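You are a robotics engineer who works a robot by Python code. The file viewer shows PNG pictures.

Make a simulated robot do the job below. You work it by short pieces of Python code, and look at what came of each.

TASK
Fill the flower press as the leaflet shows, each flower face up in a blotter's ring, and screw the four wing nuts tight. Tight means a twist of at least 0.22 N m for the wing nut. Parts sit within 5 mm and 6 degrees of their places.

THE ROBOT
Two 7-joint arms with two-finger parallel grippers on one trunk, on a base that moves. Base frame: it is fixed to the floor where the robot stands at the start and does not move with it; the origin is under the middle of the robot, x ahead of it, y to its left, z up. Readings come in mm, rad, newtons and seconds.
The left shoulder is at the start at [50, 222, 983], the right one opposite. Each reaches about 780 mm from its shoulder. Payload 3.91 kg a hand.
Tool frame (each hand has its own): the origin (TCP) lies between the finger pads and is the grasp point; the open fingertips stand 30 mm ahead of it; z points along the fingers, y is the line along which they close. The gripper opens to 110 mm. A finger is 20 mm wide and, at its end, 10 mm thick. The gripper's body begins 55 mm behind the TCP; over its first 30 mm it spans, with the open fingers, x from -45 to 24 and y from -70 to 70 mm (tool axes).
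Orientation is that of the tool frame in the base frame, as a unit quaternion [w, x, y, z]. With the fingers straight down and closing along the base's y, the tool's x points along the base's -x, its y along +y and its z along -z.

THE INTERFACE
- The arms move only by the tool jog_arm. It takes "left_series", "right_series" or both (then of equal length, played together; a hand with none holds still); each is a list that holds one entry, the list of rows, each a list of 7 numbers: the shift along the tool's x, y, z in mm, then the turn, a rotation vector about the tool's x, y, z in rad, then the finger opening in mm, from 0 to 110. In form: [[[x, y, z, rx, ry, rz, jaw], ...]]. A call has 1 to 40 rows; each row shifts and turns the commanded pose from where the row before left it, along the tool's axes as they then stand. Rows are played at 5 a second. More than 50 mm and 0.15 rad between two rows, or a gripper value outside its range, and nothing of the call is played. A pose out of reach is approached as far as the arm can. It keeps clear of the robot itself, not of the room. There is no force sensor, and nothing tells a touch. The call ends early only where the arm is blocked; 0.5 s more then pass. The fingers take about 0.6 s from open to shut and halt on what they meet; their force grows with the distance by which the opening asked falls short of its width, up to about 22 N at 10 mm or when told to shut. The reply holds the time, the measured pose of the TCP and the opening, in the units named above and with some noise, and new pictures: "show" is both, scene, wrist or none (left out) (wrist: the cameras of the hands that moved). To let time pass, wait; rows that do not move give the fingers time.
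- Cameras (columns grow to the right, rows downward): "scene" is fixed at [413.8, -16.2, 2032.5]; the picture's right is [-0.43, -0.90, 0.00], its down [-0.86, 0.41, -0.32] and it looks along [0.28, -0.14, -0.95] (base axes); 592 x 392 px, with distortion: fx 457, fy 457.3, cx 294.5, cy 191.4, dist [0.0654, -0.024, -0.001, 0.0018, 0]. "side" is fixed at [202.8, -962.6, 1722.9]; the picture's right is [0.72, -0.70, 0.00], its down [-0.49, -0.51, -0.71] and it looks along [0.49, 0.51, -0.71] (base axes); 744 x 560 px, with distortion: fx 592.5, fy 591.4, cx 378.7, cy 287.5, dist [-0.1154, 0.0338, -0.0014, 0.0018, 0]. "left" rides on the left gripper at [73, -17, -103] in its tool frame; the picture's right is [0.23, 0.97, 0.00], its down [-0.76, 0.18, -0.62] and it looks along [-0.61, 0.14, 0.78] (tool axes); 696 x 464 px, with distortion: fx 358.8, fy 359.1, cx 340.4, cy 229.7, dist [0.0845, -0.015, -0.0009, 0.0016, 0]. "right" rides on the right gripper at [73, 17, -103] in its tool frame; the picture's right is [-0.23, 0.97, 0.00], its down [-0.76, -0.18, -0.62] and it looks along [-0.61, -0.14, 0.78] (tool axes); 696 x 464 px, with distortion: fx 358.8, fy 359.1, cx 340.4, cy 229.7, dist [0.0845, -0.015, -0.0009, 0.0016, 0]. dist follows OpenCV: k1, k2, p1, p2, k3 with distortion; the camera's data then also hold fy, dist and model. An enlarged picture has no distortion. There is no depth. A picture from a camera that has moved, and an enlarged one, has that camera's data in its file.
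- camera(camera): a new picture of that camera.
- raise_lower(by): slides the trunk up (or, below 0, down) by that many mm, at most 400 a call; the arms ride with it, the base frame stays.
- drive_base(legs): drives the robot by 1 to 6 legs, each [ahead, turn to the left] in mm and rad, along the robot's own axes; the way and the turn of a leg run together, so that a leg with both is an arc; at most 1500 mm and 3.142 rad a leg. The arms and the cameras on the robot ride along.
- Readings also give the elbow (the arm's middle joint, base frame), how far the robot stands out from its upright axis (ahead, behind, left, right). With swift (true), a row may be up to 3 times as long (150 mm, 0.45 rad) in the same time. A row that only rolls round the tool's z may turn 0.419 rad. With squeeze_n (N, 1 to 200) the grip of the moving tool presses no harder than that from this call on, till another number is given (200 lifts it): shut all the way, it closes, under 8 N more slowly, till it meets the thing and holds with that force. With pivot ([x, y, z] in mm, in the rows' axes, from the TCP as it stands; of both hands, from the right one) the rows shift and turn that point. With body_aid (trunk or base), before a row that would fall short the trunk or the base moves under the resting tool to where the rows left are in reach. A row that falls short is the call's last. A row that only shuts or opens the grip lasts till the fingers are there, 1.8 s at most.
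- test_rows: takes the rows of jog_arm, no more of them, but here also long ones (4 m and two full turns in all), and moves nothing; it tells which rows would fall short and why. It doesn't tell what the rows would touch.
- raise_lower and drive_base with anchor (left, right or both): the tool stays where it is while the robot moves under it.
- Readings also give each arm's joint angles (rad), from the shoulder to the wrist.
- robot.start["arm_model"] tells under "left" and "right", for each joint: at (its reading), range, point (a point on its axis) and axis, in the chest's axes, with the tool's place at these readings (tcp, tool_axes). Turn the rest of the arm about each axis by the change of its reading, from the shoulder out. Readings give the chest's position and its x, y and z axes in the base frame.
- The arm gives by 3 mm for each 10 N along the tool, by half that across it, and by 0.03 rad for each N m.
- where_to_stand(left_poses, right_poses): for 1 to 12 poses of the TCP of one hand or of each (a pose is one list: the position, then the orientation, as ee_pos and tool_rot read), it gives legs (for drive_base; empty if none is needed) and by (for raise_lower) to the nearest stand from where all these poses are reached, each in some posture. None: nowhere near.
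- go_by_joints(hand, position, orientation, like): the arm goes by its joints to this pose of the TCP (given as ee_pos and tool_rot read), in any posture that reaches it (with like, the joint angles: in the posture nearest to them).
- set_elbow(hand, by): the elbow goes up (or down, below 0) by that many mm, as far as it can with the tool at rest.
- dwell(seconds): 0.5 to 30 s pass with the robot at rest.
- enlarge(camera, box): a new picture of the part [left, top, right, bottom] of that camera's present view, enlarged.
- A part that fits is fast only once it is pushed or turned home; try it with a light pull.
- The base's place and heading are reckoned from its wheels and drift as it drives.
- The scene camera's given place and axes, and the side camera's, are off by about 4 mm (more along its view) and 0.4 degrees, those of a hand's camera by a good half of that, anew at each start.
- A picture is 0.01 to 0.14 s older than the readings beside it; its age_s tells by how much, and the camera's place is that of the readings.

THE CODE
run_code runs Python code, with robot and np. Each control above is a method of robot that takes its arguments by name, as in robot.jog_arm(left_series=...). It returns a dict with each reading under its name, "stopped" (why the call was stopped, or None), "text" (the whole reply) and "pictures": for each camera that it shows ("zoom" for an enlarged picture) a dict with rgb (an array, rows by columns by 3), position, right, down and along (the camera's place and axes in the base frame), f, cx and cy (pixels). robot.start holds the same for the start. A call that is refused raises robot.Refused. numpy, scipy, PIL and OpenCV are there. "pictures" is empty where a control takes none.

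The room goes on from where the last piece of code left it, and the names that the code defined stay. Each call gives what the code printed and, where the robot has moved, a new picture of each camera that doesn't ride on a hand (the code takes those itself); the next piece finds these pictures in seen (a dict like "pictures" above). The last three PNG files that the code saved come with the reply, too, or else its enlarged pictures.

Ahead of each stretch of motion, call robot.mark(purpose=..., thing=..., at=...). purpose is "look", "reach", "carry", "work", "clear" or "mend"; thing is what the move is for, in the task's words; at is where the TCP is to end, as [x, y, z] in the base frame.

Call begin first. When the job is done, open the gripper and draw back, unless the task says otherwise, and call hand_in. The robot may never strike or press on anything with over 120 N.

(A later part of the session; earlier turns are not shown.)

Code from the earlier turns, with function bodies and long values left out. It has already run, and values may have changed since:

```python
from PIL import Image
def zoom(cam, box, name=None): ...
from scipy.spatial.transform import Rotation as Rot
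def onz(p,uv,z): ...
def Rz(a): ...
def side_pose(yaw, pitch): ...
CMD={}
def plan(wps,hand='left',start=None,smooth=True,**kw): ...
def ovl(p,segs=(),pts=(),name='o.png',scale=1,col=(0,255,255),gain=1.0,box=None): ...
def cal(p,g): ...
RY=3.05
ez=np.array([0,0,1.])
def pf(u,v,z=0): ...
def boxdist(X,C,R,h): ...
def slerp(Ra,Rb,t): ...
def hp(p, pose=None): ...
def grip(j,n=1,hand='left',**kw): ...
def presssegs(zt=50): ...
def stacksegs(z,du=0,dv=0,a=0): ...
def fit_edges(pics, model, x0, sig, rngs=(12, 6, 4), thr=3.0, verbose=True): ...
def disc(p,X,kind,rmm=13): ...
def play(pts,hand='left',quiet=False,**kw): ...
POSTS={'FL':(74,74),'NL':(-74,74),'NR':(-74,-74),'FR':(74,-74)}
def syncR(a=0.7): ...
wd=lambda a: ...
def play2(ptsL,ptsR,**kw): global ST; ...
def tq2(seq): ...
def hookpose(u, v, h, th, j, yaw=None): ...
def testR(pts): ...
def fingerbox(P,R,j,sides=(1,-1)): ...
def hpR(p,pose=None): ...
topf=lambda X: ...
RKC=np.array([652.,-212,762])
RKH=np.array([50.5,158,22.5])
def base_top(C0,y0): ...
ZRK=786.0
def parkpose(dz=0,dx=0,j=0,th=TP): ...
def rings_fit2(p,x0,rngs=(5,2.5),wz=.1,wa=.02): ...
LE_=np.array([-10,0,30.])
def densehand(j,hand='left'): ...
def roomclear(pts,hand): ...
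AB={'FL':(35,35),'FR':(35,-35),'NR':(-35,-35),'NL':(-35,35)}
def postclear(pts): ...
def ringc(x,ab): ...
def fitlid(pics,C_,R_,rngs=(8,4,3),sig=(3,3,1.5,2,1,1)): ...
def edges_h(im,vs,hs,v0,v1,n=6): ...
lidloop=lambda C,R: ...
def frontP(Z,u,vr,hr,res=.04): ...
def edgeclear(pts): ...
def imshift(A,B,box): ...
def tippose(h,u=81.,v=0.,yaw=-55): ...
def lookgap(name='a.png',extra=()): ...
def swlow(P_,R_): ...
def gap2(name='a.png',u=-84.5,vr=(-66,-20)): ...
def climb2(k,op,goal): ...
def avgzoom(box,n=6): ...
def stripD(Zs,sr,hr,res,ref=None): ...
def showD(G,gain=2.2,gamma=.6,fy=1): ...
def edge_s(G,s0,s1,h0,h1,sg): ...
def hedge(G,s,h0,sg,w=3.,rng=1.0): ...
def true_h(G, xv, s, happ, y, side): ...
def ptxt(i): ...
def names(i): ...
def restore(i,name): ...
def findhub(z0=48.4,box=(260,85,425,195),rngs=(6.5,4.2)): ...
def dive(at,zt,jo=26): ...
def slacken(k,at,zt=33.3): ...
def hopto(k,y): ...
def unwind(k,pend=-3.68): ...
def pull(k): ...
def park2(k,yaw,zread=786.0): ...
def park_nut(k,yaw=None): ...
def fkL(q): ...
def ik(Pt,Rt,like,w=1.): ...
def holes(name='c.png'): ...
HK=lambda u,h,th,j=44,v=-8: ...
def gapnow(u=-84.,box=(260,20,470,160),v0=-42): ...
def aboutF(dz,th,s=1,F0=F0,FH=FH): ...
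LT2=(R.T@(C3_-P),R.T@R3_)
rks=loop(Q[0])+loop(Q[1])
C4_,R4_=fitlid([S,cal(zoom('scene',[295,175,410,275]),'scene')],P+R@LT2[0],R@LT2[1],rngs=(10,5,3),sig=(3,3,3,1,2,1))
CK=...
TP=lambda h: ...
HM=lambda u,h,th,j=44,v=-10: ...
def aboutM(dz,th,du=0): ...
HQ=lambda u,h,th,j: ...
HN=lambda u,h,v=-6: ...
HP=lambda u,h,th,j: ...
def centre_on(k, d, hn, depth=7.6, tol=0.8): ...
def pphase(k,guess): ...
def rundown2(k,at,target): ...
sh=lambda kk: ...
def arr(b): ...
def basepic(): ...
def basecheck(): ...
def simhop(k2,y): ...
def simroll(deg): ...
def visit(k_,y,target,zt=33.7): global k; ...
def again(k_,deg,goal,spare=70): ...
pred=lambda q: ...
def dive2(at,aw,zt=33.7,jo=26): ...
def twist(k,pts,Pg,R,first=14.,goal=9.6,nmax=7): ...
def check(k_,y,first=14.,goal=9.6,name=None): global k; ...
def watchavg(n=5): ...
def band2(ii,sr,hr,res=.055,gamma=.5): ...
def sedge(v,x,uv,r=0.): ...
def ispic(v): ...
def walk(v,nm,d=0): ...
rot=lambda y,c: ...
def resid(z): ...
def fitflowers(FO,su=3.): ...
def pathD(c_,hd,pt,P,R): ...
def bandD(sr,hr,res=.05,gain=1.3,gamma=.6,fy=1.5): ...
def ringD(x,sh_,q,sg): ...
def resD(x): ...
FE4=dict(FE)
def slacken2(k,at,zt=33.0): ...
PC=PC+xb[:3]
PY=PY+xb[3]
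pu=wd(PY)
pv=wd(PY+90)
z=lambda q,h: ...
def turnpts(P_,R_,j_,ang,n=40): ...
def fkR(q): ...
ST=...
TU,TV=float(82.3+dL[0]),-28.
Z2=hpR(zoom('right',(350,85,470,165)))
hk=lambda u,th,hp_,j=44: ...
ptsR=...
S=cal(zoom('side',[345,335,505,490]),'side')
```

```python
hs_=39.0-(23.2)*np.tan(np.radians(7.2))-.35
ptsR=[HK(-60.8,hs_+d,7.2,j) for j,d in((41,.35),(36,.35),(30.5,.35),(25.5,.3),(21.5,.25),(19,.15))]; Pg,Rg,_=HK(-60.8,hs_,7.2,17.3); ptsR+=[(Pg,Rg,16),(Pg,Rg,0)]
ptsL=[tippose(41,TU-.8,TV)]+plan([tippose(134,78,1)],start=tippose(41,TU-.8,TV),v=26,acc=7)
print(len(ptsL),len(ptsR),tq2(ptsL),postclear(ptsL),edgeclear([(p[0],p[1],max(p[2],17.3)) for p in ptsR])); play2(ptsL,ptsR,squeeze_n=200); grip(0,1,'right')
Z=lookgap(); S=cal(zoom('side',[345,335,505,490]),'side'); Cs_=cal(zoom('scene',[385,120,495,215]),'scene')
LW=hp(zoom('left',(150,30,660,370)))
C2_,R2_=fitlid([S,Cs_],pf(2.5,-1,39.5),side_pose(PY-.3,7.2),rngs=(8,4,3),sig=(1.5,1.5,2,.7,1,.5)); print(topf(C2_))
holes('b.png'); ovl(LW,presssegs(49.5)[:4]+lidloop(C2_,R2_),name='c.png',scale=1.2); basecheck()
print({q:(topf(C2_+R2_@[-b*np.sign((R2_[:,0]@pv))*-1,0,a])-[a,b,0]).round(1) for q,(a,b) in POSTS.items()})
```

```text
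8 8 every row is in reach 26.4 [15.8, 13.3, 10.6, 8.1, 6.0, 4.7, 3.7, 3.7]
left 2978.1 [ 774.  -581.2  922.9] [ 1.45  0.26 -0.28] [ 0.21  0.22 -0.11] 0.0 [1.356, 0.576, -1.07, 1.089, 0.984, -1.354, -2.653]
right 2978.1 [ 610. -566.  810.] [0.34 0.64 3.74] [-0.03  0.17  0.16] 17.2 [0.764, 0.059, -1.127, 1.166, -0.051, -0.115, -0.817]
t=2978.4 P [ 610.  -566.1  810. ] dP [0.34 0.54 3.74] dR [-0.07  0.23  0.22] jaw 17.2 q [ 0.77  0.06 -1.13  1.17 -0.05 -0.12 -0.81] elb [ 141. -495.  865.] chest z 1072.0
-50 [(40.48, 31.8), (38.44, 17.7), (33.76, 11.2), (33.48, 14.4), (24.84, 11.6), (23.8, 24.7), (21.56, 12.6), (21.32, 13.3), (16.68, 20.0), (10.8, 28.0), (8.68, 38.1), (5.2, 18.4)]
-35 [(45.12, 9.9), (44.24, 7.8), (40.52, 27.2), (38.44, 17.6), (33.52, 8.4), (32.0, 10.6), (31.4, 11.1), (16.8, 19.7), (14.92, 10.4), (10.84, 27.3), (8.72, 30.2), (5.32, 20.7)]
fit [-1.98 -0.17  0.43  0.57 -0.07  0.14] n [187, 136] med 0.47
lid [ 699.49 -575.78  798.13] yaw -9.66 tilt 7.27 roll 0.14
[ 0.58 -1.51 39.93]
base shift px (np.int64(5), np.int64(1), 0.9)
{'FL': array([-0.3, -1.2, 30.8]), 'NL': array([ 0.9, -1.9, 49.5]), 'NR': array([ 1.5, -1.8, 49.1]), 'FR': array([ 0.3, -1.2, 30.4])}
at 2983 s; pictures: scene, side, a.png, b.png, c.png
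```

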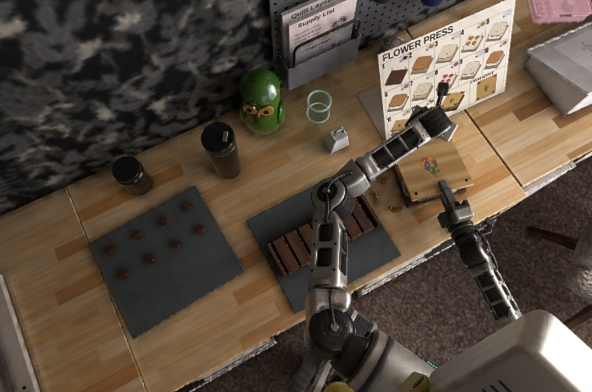

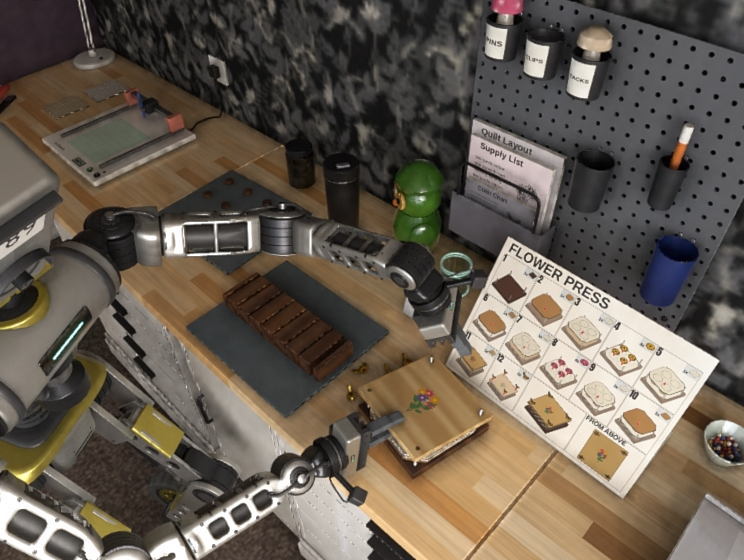

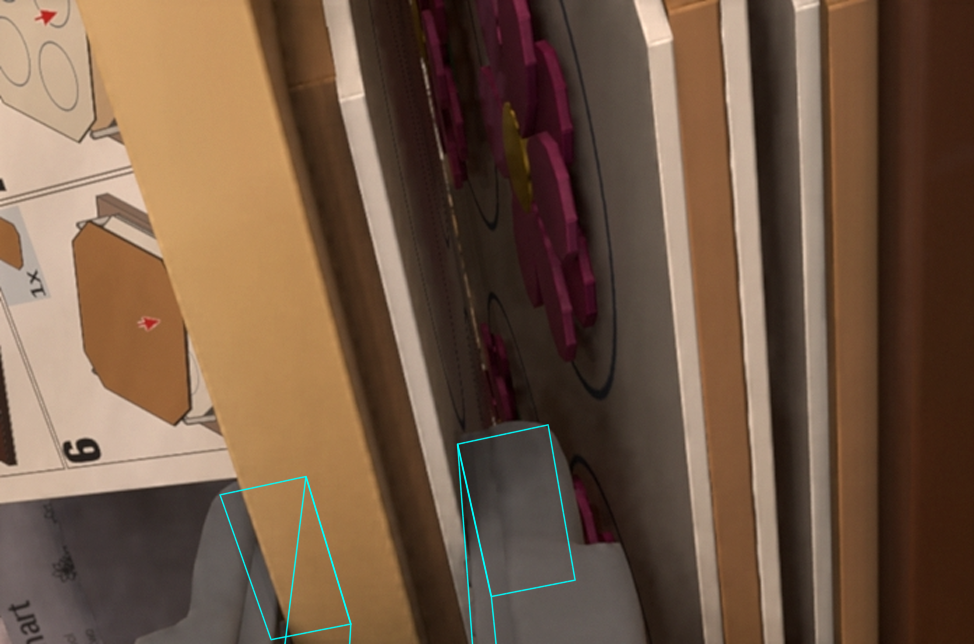

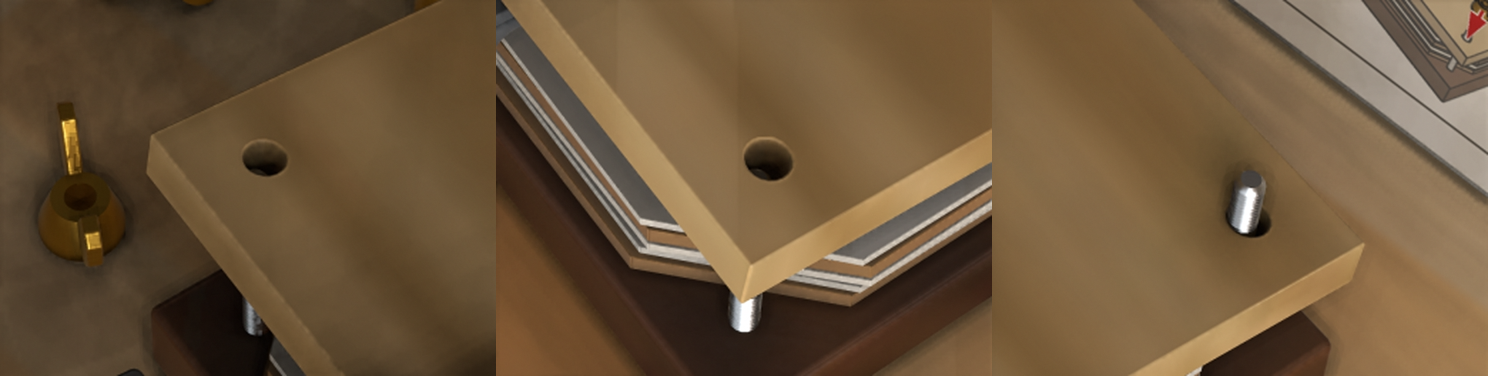

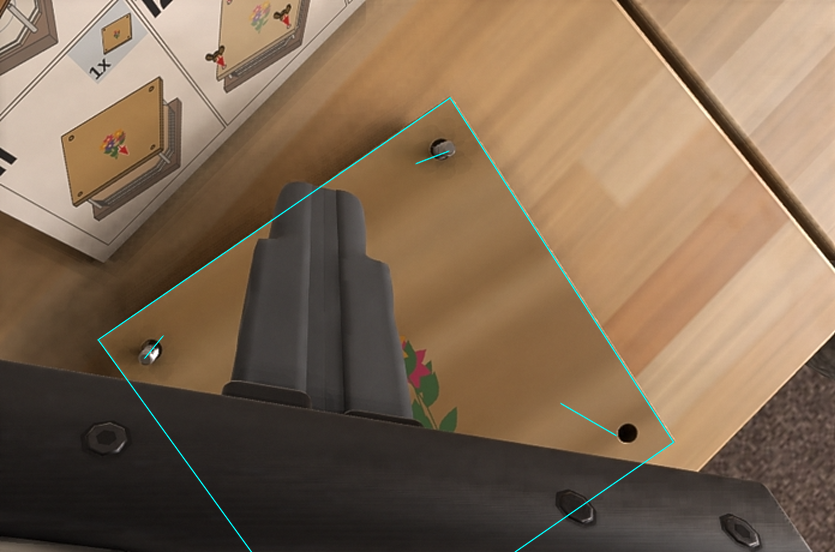

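```python
P,R=CMD['right']; G0=(P.copy(),R.copy()); LT=(R.T@(C2_-P),R.T@R2_); print(LT[0])
F0=pf(74,-8,30); FH=R.T@(F0-P); DS=-pu*0.3+pv*1.2; BP0=basepic()
def aboutF(dz,th,s=1,F0=F0,FH=FH): R_=side_pose(PY,th); return F0+DS*s+ez*dz-R_@FH,R_,0
pts=[aboutF(.4,7.2,.3),aboutF(1.1,7.1,.7),aboutF(2.2,7.0)]+plan([aboutF(8,6.4),aboutF(16,4.6),aboutF(24,3)],hand='right',start=aboutF(2.2,7.0),v=4,acc=3,w=0.02)
print(len(pts),testR(pts),edgeclear([(p[0],p[1],17.5) for p in pts]))
robot.mark(purpose='mend',thing='lid',at=[float(v) for v in aboutF(56,2)[0]])
play(pts,'right'); s=basecheck(); Image.fromarray(basepic()).save('c.png')
if abs(s[0])+abs(s[1])<12:
    play(plan([aboutF(36,2.5),aboutF(56,2)],hand='right',v=8,acc=4),'right'); basecheck()
zoom('right',[200,0,560,240],'b.png')
syncR(.5)
P,R=CMD['right']; S=cal(zoom('side',[345,325,510,490]),'side'); Cs_=cal(zoom('scene',[385,115,500,215]),'scene'); LT2old=LT2
C3_,R3_=fitlid([S,Cs_],P+R@LT[0]-ez*2,R@LT[1],rngs=(10,5,3),sig=(2,2,3,1,2,1)); LT2=(R.T@(C3_-P),R.T@R3_); print(LT2[0],np.degrees(Rot.from_matrix(LT2[1]).as_rotvec()),'old',LT2old[0],np.degrees(Rot.from_matrix(LT2old[1]).as_rotvec()))
ovl(S,lidloop(C3_,R3_),name='a.png',scale=1.1)
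Pk,Rk,_=parkpose(16,-4,th=6.)
pts=plan([(P+[-10,75,4],slerp(R,Rk,.3),0),(np.array([568,-335,850.]),slerp(R,Rk,.9),0),(Pk,Rk,0)],hand='right',v=34,acc=7)
print(len(pts),testR(pts+plan([parkpose(0,-4,th=6.)],hand='right',start=pts[-1])),edgeclear(pts))
print('over posts',[round(float(boxdist(swlow(*p[:2]),PC+[0,0,15],Rz(PY),[78,78,34.5]).min())) for p in pts]); print('over rack',[round(float(boxdist(swlow(*p[:2]),RKC+[0,0,1.5],Rz(RY),RKH).min())) for p in pts])
HL_=CMD['left'][0]+densehand(0)@CMD['left'][1].T; print('to left hand',[round(float(np.linalg.norm((swlow(*p[:2])+ez*18)[:,None]-HL_[None],axis=2).min())) for p in pts]); print(ST['left_elbow'],TP)
```

```text
[-6.49 -3.22 90.37]
8 every row is in reach [4.1, 4.4, 5.1, 7.3, 9.1, 9.4, 10.3, 11.2]
t=2987.5 P [ 610.1 -565.7  821.3] dP [ 1.4  -0.44  3.06] dR [ 0.06  0.39 -0.  ] jaw 17.2 q [ 0.71  0.04 -1.04  1.18 -0.11 -0.06 -0.84] elb [ 137. -482.  852.] chest z 1072.0
base shift px (np.int64(-1), np.int64(0), 0.95)
t=2989.6 P [ 608.9 -566.1  850.7] dP [ 0.28 -0.86  3.33] dR [ 0.05  0.59 -0.  ] jaw 17.2 q [ 0.75  0.07 -1.06  1.26 -0.08 -0.13 -0.82] elb [ 136. -492.  859.] chest z 1072.0
base shift px (np.int64(-1), np.int64(0), 0.94)
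syncR [ 0.46 -0.21  3.04] [0.06 0.54 0.03]
fit [-0.23 -0.65 -0.52 -0.32 -0.03 -0.1 ] n [198, 149] med 0.5
lid [ 698.82 -575.17  846.  ] yaw -9.97 tilt 2.37 roll 0.0
[-5.81 -0.7  90.36] [-0.1   0.05  0.02] old [-6.41 -0.83 90.42] [-0.4   0.07  0.08]
13 every row is in reach [41.7, 42.9, 44.5, 45.9, 46.4, 46.7, 41.7, 41.4, 40.9, 36.3, 32.3, 25.5, 22.1]
over posts [23, 24, 24, 23, 22, 21, 21, 38, 65, 88, 104, 115, 120]
over rack [106, 95, 80, 65, 51, 46, 44, 42, 39, 33, 24, 17, 14]
to left hand [43, 43, 43, 43, 49, 71, 102, 116, 134, 154, 172, 185, 191]
[667.9, -226.3, 1025.9] <function <lambda> at 0x7f5755736520>
at 2992 s; pictures: scene, side, c.png, b.png, a.png
```

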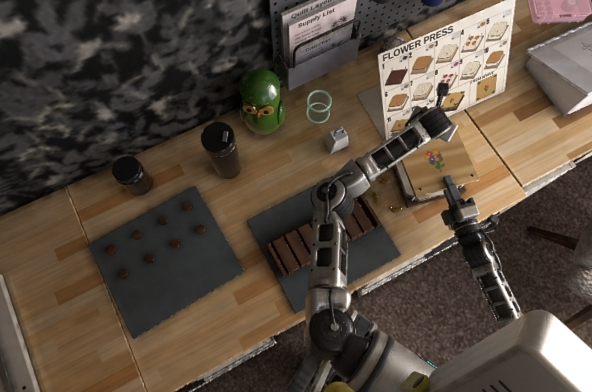

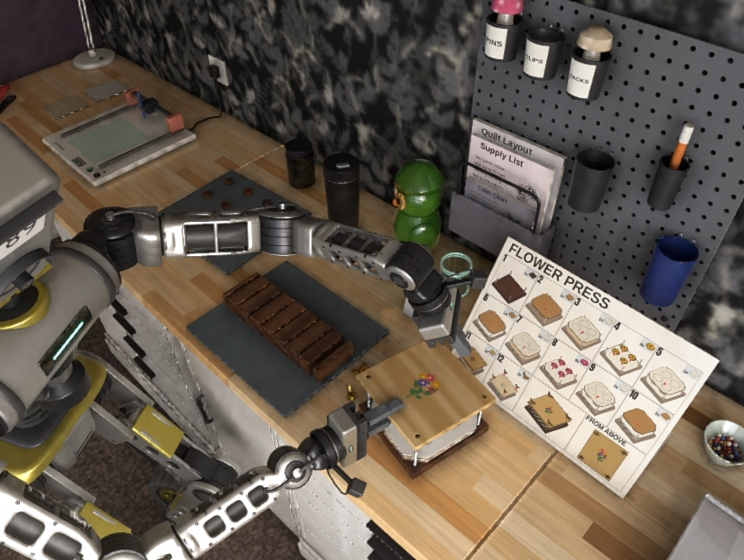

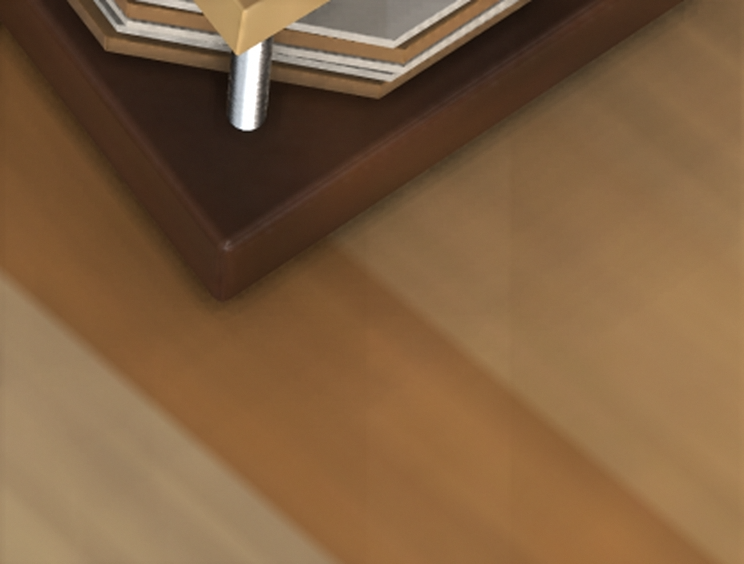

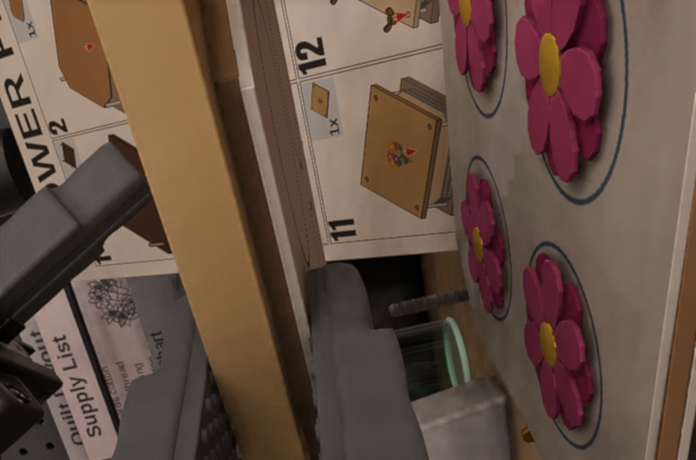

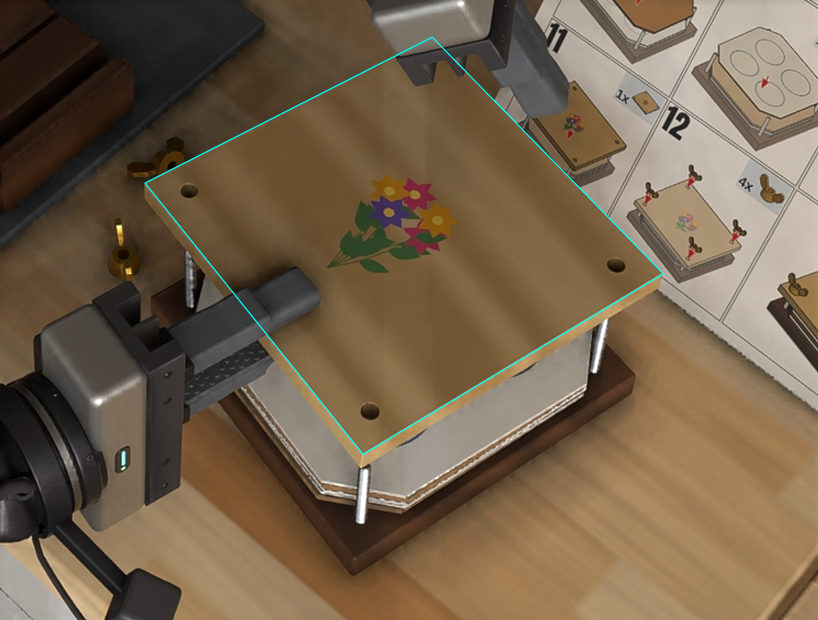

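```python
Pe,Re,_=parkpose(3.5,-4,th=6.)
pts2=pts[:-1]+plan([(Pk-ez*2,Rk,0),(Pe,Re,0)],hand='right',start=pts[-2],v=5,acc=3); print(len(pts2),testR(pts2),edgeclear([(p[0],p[1],17.5) for p in pts2[-4:]]))
robot.mark(purpose='mend',thing='lid',at=[float(v) for v in Pe])
play(pts2,'right'); P,R=CMD['right']
Z=hpR(zoom('right',[280,0,580,200])); ovl(Z,rks+fingerbox(P,R,17.5),name='a.png',scale=1.3,gain=1.4)
S=cal(zoom('side',[215,265,385,400]),'side'); C4o=C4_.copy(); R4o=R4_.copy(); C4_,R4_=fitlid([S,cal(zoom('scene',[295,175,410,275]),'scene')],P+R@LT2[0],R@LT2[1],rngs=(10,5,3),sig=(3,3,3,1,2,1)); print(R.T@(C4_-P)); ovl(S,lidloop(C4_,R4_),name='b.png',scale=1.2)
print('ZRK',ZRK,'underside',[(C4_+R4_@[0,12,s]).round(1) for s in(-50,0,56)],'last time',[(C4o+R4o@[0,12,s]).round(1) for s in(-50,0,56)], 'old CK',CK)
S=cal(zoom('side',[345,350,505,495]),'side'); Image.fromarray(S['rgb']).resize((1042,790),Image.BICUBIC).save('c.png')
```

```text
17 every row is in reach [21.2, 16.7, 12.2, 9.6]
t=2998.2 P [ 563.2 -281.6  813.4] dP [ 1.2   1.4  -0.07] dR [-0.25 -0.1  -0.23] jaw 17.2 q [ 0.32 -0.03 -1.32  1.69 -0.46 -0.44 -0.83] elb [ 104. -380.  792.] chest z 1072.5
fit [ 1.43  0.81  1.03 -0.23  0.25 -0.1 ] n [211, 117] med 0.28
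lid [ 652.93 -271.61  805.76] yaw 2.76 tilt 5.85 roll -0.08
[-6.54 -1.88 91.71]
ZRK 786.0 underside [array([ 602. , -274.1,  798.9]), array([ 651.7, -271.7,  793.8]), array([ 707.4, -269. ,  788.1])] last time [array([ 601.4, -273.9,  801. ]), array([ 651.1, -271.3,  795.8]), array([ 706.7, -268.4,  790. ])] old CK [ 650.96 -271.36  798.55]
at 3001 s; pictures: scene, side, a.png, b.png, c.png
```

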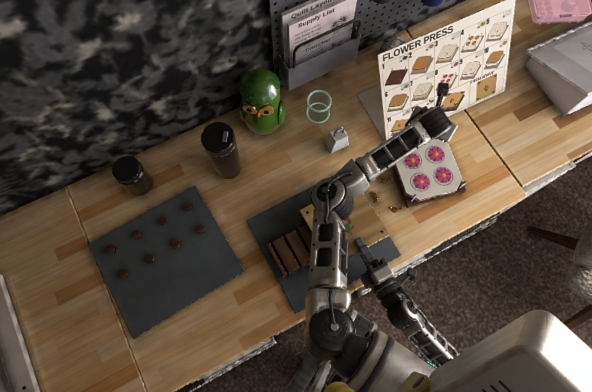

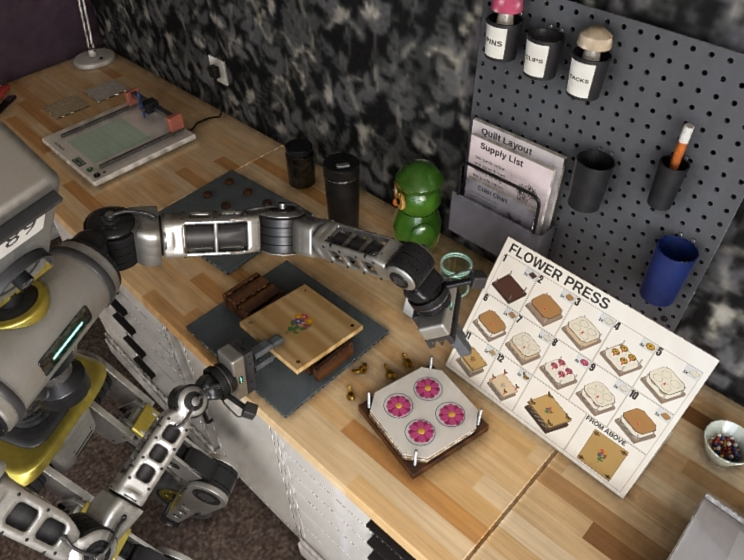

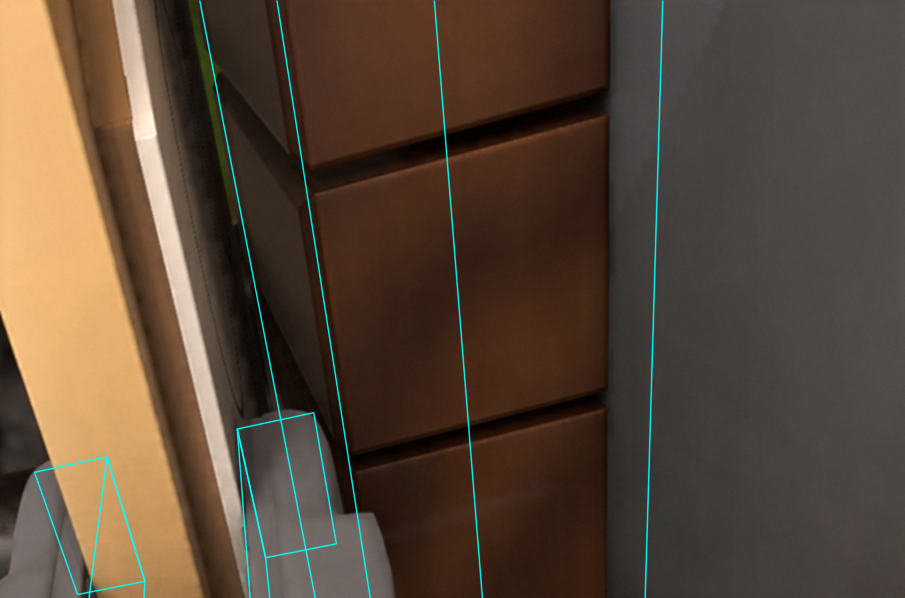

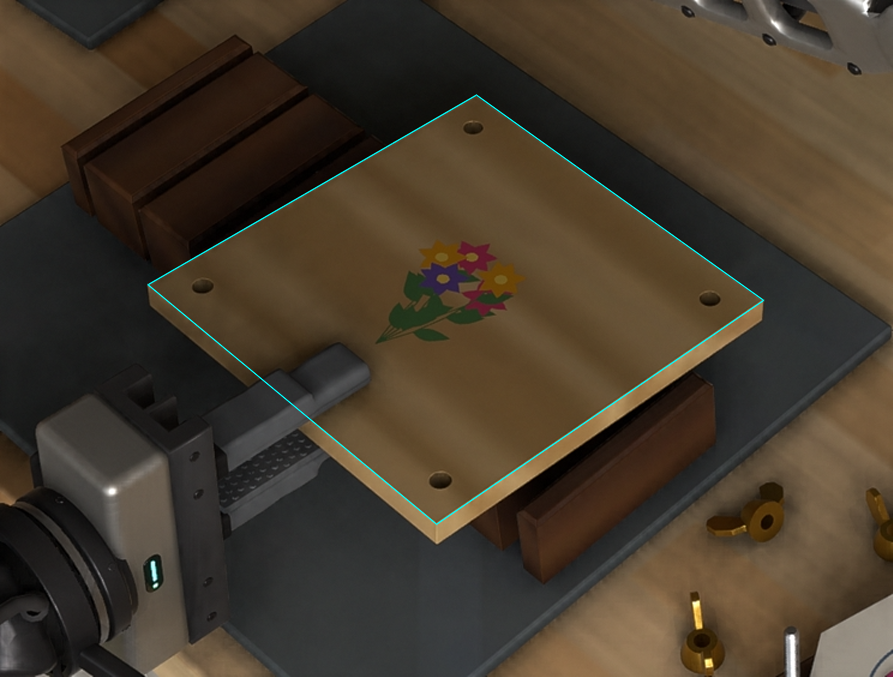

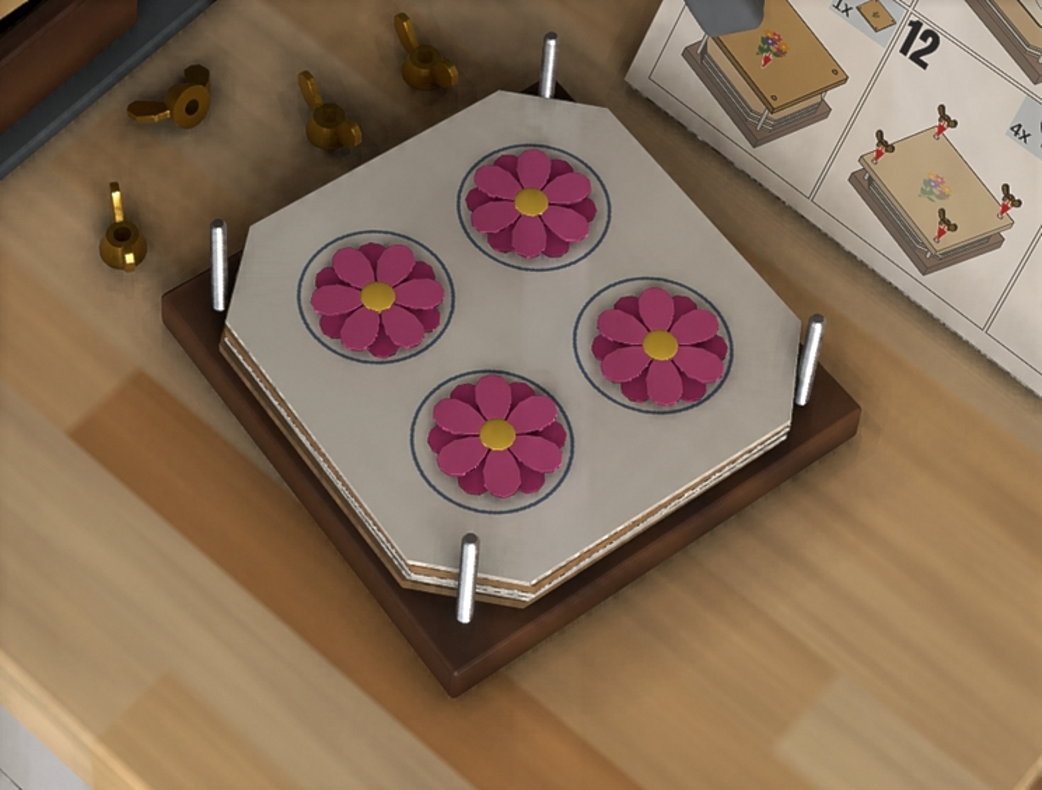

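```python
P,R=CMD['right']; P=P-ez*1.1; GK=(P.copy(),R.copy()); fw=wd(RY)
play([(P+ez*.4,R,0)]+[(P+fw*f_-ez*dz_,R,j) for j,f_,dz_ in((19,0,.5),(24,.1,.8),(30,.3,.8),(36,.5,.8),(42,.7,.8),(47,.9,.8),(52,.9,.8),(55,.9,.8))],'right')
P,R=CMD['right']; Z=hpR(zoom('right',[230,0,580,240])); ovl(Z,fingerbox(P,R,ST['right_opening']),name='a.png',scale=1.3,gain=1.3)
Sk_=cal(zoom('side',[215,265,385,400]),'side'); CK,RK=fitlid([Sk_,cal(zoom('scene',[295,175,410,275]),'scene')],np.array([652.5,-271,799]),side_pose(3.05,0),sig=(3,3,1.5,1,.3,.3)); ovl(Sk_,lidloop(CK,RK),name='b.png',scale=1.1)
S=cal(zoom('side',[345,350,505,495]),'side'); xb=fit_edges([S],base_top(PC,PY),[0,0,0,0],(3,3,.01,1.5),rngs=(6,4,3))
PC=PC+[xb[0],xb[1],0]; PY=PY+xb[3]; xb=xb*0; pu,pv=wd(PY),wd(PY+90); print(PC,PY)
xm=rings_fit2(S,[1.5,-1,-.5,17.6],rngs=(6,4,2.5),wz=30)
PF={}
for k,uv in dict(FL=(531,201),FR=(660,345),NR=(498,434),NL=(378,296)).items():
    X=onz(S,(np.array(uv)+.5)/1.4-.5,PC[2]+17.6+3.7); uv2,r_=disc(S,X,'p'); PF[k]=topf(onz(S,uv2,X[2]))[:2]; print(k,'off nominal',(PF[k]-AB[k]).round(1),'off ring',(PF[k]-ringc(xm,AB[k])).round(1),'closed estimate',FE4['p'+k].round(1))
ovl(S,stacksegs(17.6,*xm[:3])+presssegs(49.5)[:4],name='c.png',scale=1.4)
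```

```text
t=3005.2 P [ 565.  -284.1  813. ] dP [ 2.1  -1.15  1.43] dR [-0.06 -0.15  0.05] jaw 52.3 q [ 0.32 -0.03 -1.32  1.68 -0.45 -0.42 -0.82] elb [ 102. -384.  791.] chest z 1072.5
fit [-1.32 -0.74 -0.52  0.34  0.13  0.11] n [212, 129] med 0.28
lid [ 651.18 -271.74  798.48] yaw 3.39 tilt -0.13 roll 0.11
fit [ 0.16 -0.44 -0.    0.09] n [60] med 0.01
[ 699.34 -574.63  758.2 ] -9.83853709116916
rings [ 1.5  -0.45 -0.93 17.6 ] 249 0.11
FL off nominal [ 0.9 -0.8] off ring [-1.2  0.2] closed estimate [ 0.9 -1.3]
FR off nominal [ 1.1 -4.5] off ring [ 0.2 -3.5] closed estimate [ 1.  -4.2]
NR off nominal [ 2.2 -0.9] off ring [ 1.3 -1. ] closed estimate [ 2.6 -0.8]
NL off nominal [ 1.  -2.4] off ring [-1.1 -2.5] closed estimate [-0.2  0.2]
at 3005 s; pictures: scene, side, a.png, b.png, c.png
```

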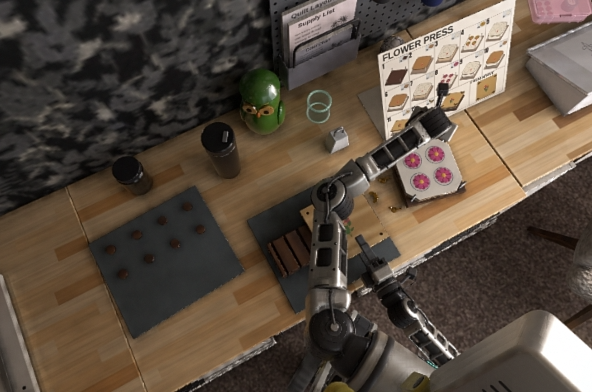

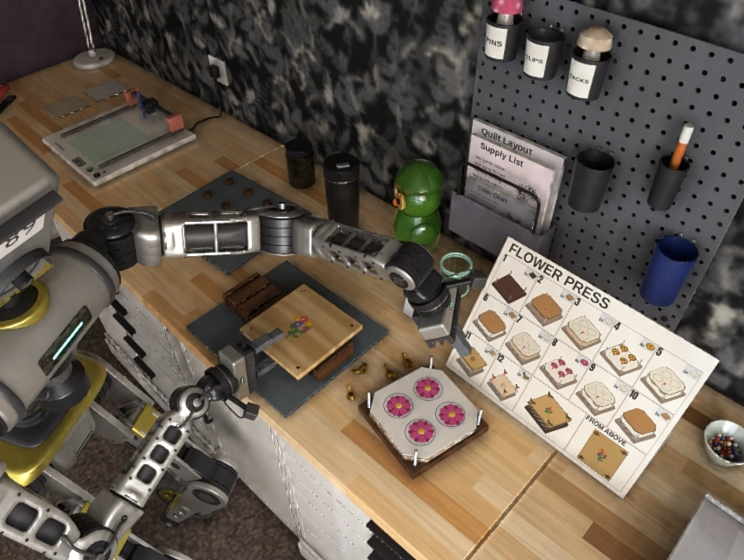

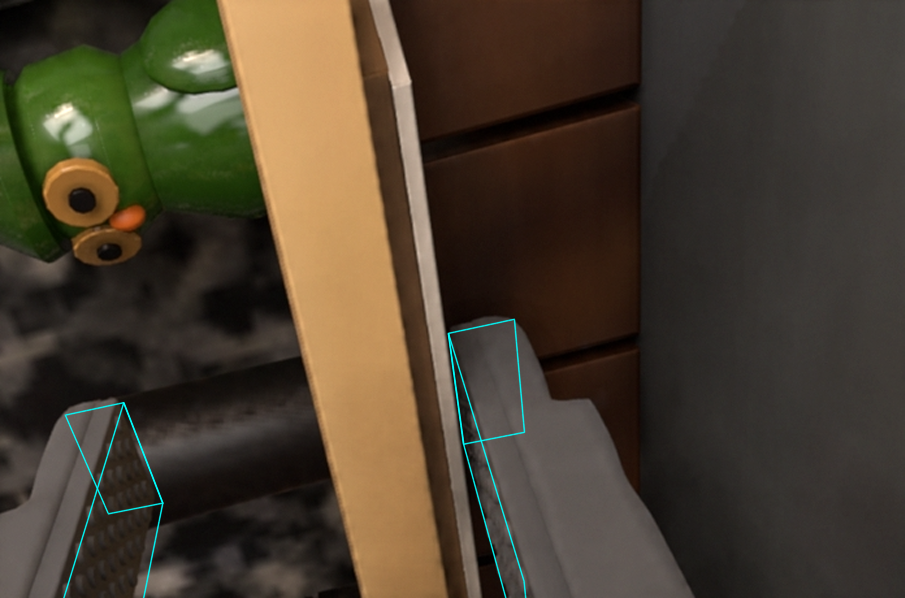

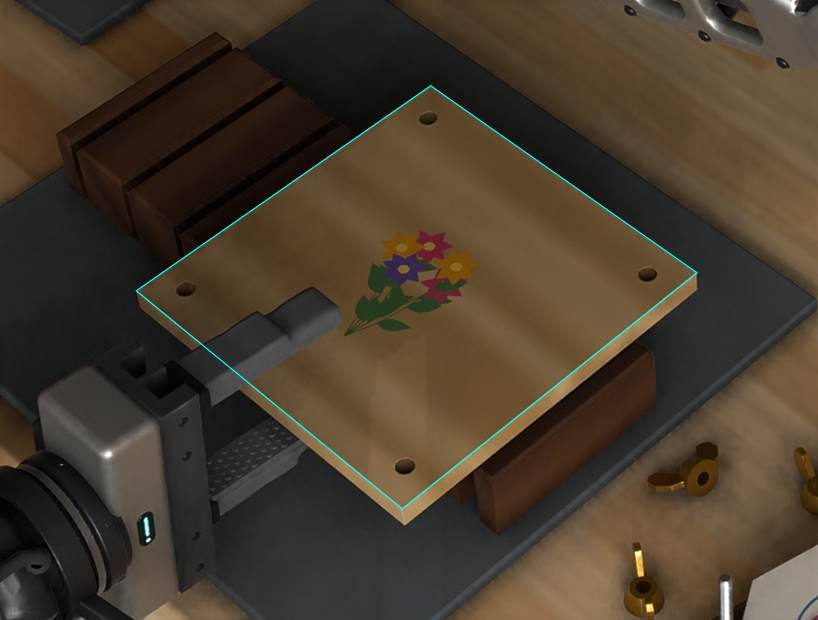

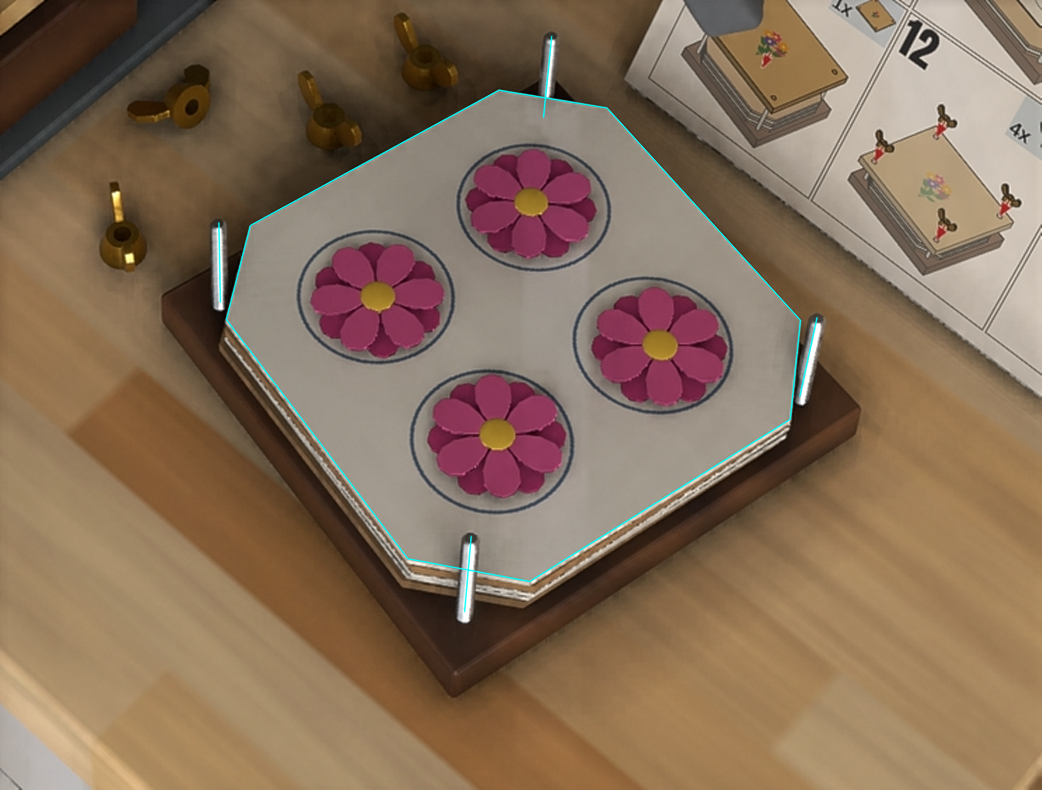

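```python
syncR(.8)
LKY=float(np.degrees(np.arctan2(RK[1,2],RK[0,2]))); ku,kv=wd(LKY),wd(LKY+90); SWC=CK-ez*3
YM=PY-0.1
P,R=CMD['right']; Pa,Ra,_=hookpose(-101,-9,19,15,44,yaw=YM)
ptsR=plan([(P-ku*52,R,55),(np.array([503,-400,826.]),slerp(R,Ra,.4),50),(Pa-pu*26+pv*25+ez*8,slerp(R,Ra,.9),46),(Pa,Ra,44)],hand='right',v=38,acc=10)
TPm=lambda h:tippose(h,77,0)
ptsL=plan([TPm(22.5)],v=20,acc=6)
print(len(ptsL),len(ptsR),testR(ptsR),tq2(ptsL+plan([TPm(13)],start=ptsL[-1]))); print(roomclear(ptsR,'right')); ec=edgeclear(ptsR); print(ec,postclear(ptsL+[TPm(13)]))
NPc=np.array([[639,-434,750],[685,-415,750],[733,-450,750],[781,-455,750.]]); nc=[round(float(np.linalg.norm((p[0]+densehand(p[2],'right')@p[1].T)[:,None]-NPc[None],axis=2).min())) for p in ptsR]; print(nc)
assert min(ec)>4 and min(nc)>40 and 'every' in testR(ptsR)
robot.mark(purpose='mend',thing='blotter',at=[float(v) for v in hookpose(-57,-10,27,11.5,8,yaw=YM)[0]])
Sk0=zoom('side',[215,265,385,400])['rgb']
play2([(*CMD['left'],0)]*4+ptsL,ptsR)
Sk1=zoom('side',[215,265,385,400])['rgb']; print('lid shift px',imshift(Sk0,Sk1,(330,200,620,400)))
ex=stacksegs(17.6,*xm[:3])+presssegs(49.5)
P,R=CMD['right']; Z=hpR(zoom('right',(230,20,520,210))); ovl(Z,fingerbox(P,R,44)+ex,name='a.png',scale=1.4,gain=1.3)
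S=cal(zoom('side',[345,345,505,490]),'side'); ovl(S,fingerbox(P,R,44)+fingerbox(*CMD['left'],0),name='b.png',scale=1.2)
im,vs,hs=frontP(Z,-83.5,(-66,10),(-4,30))
for v0 in(-50,-35): print(v0,edges_h(im,vs,hs,v0,v0+6,12))
```

```text
syncR [ 1.59 -0.74  0.98] [-0.05 -0.18  0.11]
8 13 every row is in reach every row is in reach
[(8, 5, 177), (25, 5, 188), (25, 23, 195), (32, 31, 169), (37, 35, 143), (41, 40, 120), (46, 61, 101), (44, 87, 83), (41, 114, 64), (37, 123, 43), (18, 125, 28), (15, 127, 17), (13, 129, 11)]
[8.3, 12.4, 25.1, 31.7, 37.0, 40.9, 46.0, 43.9, 35.3, 24.0, 18.3, 14.8, 12.8] 24.9
[154, 161, 173, 153, 135, 123, 116, 107, 103, 109, 119, 126, 130]
left 3008.4 [ 771.1 -584.3  810.5] [-0.47 -1.71 -1.18] [ 0.07  0.13 -0.27] 0.0 [1.168, 0.545, -1.105, 1.025, 0.908, -1.133, -2.63]
right 3008.4 [ 575.3 -561.5  806.9] [-0.06  0.72  0.69] [ 0.16 -0.36 -0.04] 44.2 [0.841, 0.218, -1.274, 1.388, 0.087, -0.307, -0.768]
lid shift px (np.int64(0), np.int64(0), 1.0)
-50 [(26.44, 18.1), (25.92, 12.0), (25.12, 7.1), (24.04, 7.3), (23.68, 8.6), (16.56, 9.8), (12.68, 19.7), (10.4, 32.9), (7.04, 14.6), (5.08, 13.8), (4.4, 8.3), (0.44, 15.9)]
-35 [(28.16, 5.7), (26.48, 4.1), (24.0, 3.8), (18.56, 3.7), (16.6, 8.8), (12.6, 19.0), (10.36, 27.3), (8.56, 3.5), (7.08, 16.1), (5.08, 13.1), (4.4, 8.4), (0.44, 15.2)]
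at 3008 s; pictures: scene, side, a.png, b.png
```

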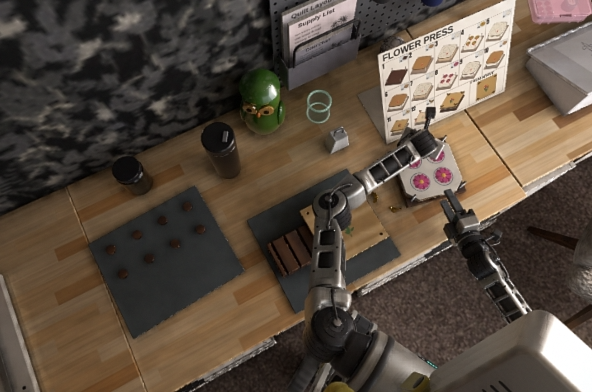

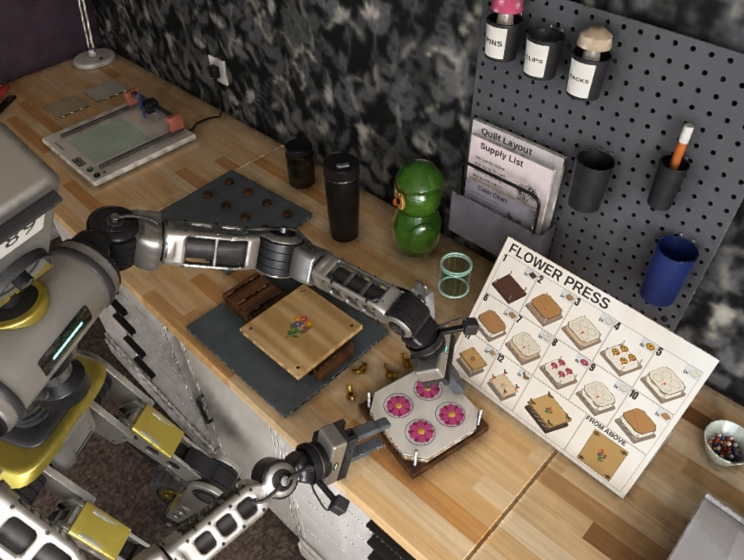

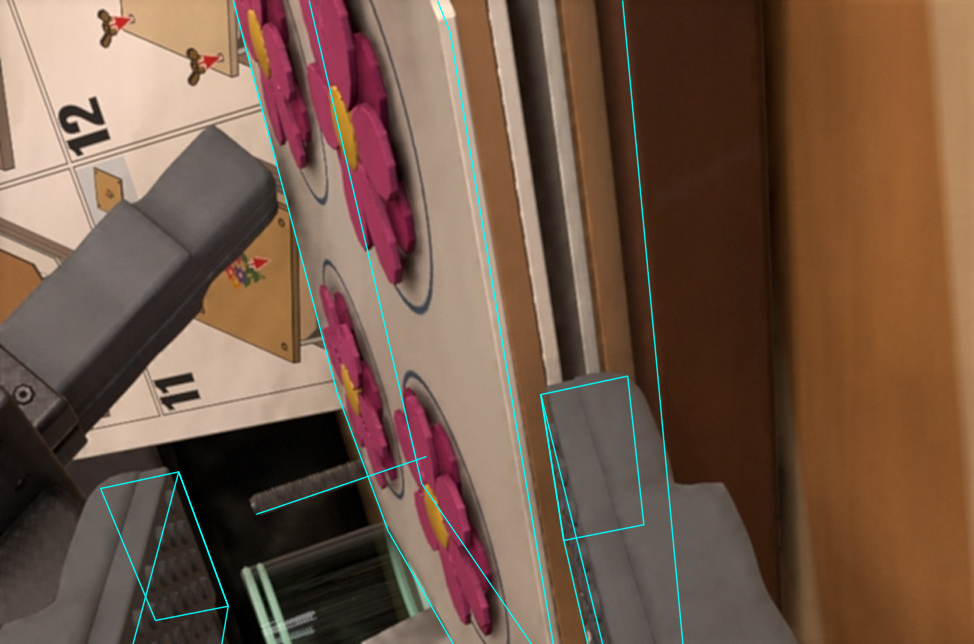

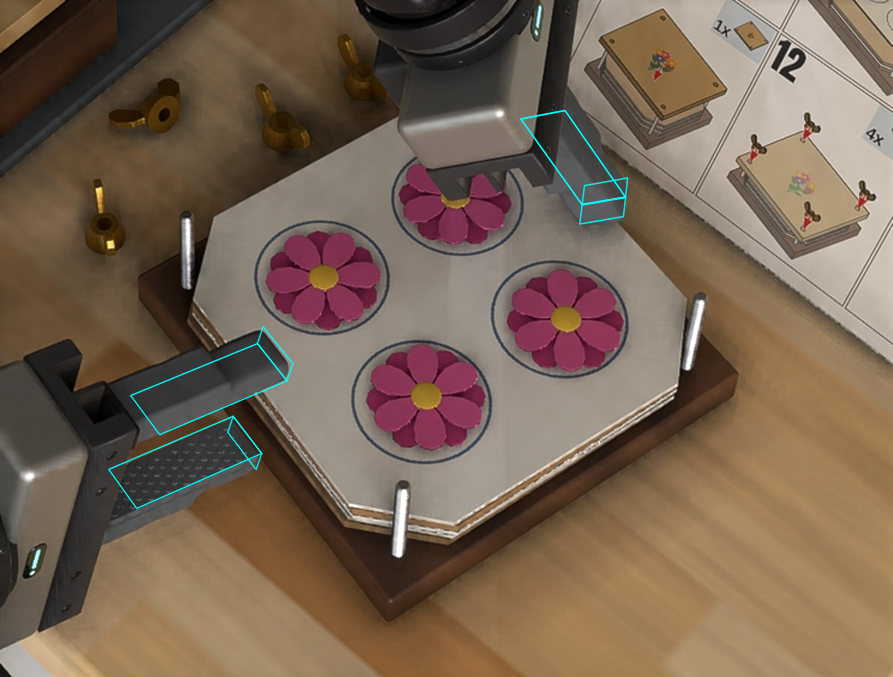

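```python
print(PC,PY,YM,xm,CMD['left'][0],CMD['right'][0],topf(CMD['left'][0]+CMD['left'][1]@LE_),topf(CMD['right'][0]+CMD['right'][1]@[0,22,30]))
Z=gap2('a.png',u=-84); S=cal(zoom('side',[345,345,505,490]),'side'); Image.fromarray(S['rgb']).save('b.png')
Lz=hp(zoom('left',(150,30,660,370))); ovl(Lz,stacksegs(17.6,*xm[:3])+presssegs(49.5),name='c.png',scale=1.2)
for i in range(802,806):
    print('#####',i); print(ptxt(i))
```

```text
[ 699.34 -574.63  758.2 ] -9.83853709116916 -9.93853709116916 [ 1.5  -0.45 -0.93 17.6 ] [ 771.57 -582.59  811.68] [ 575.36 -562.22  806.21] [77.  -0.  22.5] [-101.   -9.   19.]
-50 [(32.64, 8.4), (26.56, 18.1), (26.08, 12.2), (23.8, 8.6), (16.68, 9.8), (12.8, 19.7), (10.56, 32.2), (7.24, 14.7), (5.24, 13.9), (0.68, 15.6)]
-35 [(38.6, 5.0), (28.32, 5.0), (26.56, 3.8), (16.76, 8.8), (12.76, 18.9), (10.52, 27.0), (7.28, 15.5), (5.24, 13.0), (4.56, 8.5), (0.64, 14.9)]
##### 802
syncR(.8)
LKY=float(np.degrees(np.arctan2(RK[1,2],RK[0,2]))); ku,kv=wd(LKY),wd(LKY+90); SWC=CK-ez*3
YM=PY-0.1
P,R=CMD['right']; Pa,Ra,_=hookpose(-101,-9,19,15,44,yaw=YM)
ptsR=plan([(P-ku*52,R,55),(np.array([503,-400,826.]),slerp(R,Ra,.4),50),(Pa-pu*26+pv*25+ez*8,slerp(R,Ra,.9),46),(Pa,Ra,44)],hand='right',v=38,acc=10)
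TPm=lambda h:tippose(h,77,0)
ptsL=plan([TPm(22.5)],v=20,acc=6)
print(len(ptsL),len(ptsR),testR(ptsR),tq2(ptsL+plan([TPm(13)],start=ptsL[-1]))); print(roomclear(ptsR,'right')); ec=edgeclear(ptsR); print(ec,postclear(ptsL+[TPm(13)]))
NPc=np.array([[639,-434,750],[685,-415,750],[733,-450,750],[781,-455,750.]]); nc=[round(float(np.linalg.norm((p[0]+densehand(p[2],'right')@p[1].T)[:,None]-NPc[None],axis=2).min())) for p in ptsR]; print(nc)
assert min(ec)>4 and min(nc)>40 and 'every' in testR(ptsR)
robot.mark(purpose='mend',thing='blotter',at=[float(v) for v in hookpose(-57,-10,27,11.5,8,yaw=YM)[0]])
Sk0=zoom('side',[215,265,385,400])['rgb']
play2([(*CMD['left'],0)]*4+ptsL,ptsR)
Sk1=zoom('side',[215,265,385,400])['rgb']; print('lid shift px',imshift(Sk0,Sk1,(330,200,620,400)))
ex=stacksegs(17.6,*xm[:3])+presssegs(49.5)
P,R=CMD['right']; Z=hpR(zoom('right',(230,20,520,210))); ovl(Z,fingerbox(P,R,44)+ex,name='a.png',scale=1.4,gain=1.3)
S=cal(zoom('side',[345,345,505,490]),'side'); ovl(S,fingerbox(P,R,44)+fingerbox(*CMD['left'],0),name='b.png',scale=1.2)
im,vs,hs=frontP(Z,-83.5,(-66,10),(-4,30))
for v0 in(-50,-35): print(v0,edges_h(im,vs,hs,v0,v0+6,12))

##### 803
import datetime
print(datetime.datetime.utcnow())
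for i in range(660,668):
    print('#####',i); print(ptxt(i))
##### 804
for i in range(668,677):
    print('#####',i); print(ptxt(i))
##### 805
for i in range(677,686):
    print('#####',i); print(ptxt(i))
at 3008 s; pictures: a.png, b.png, c.png
```

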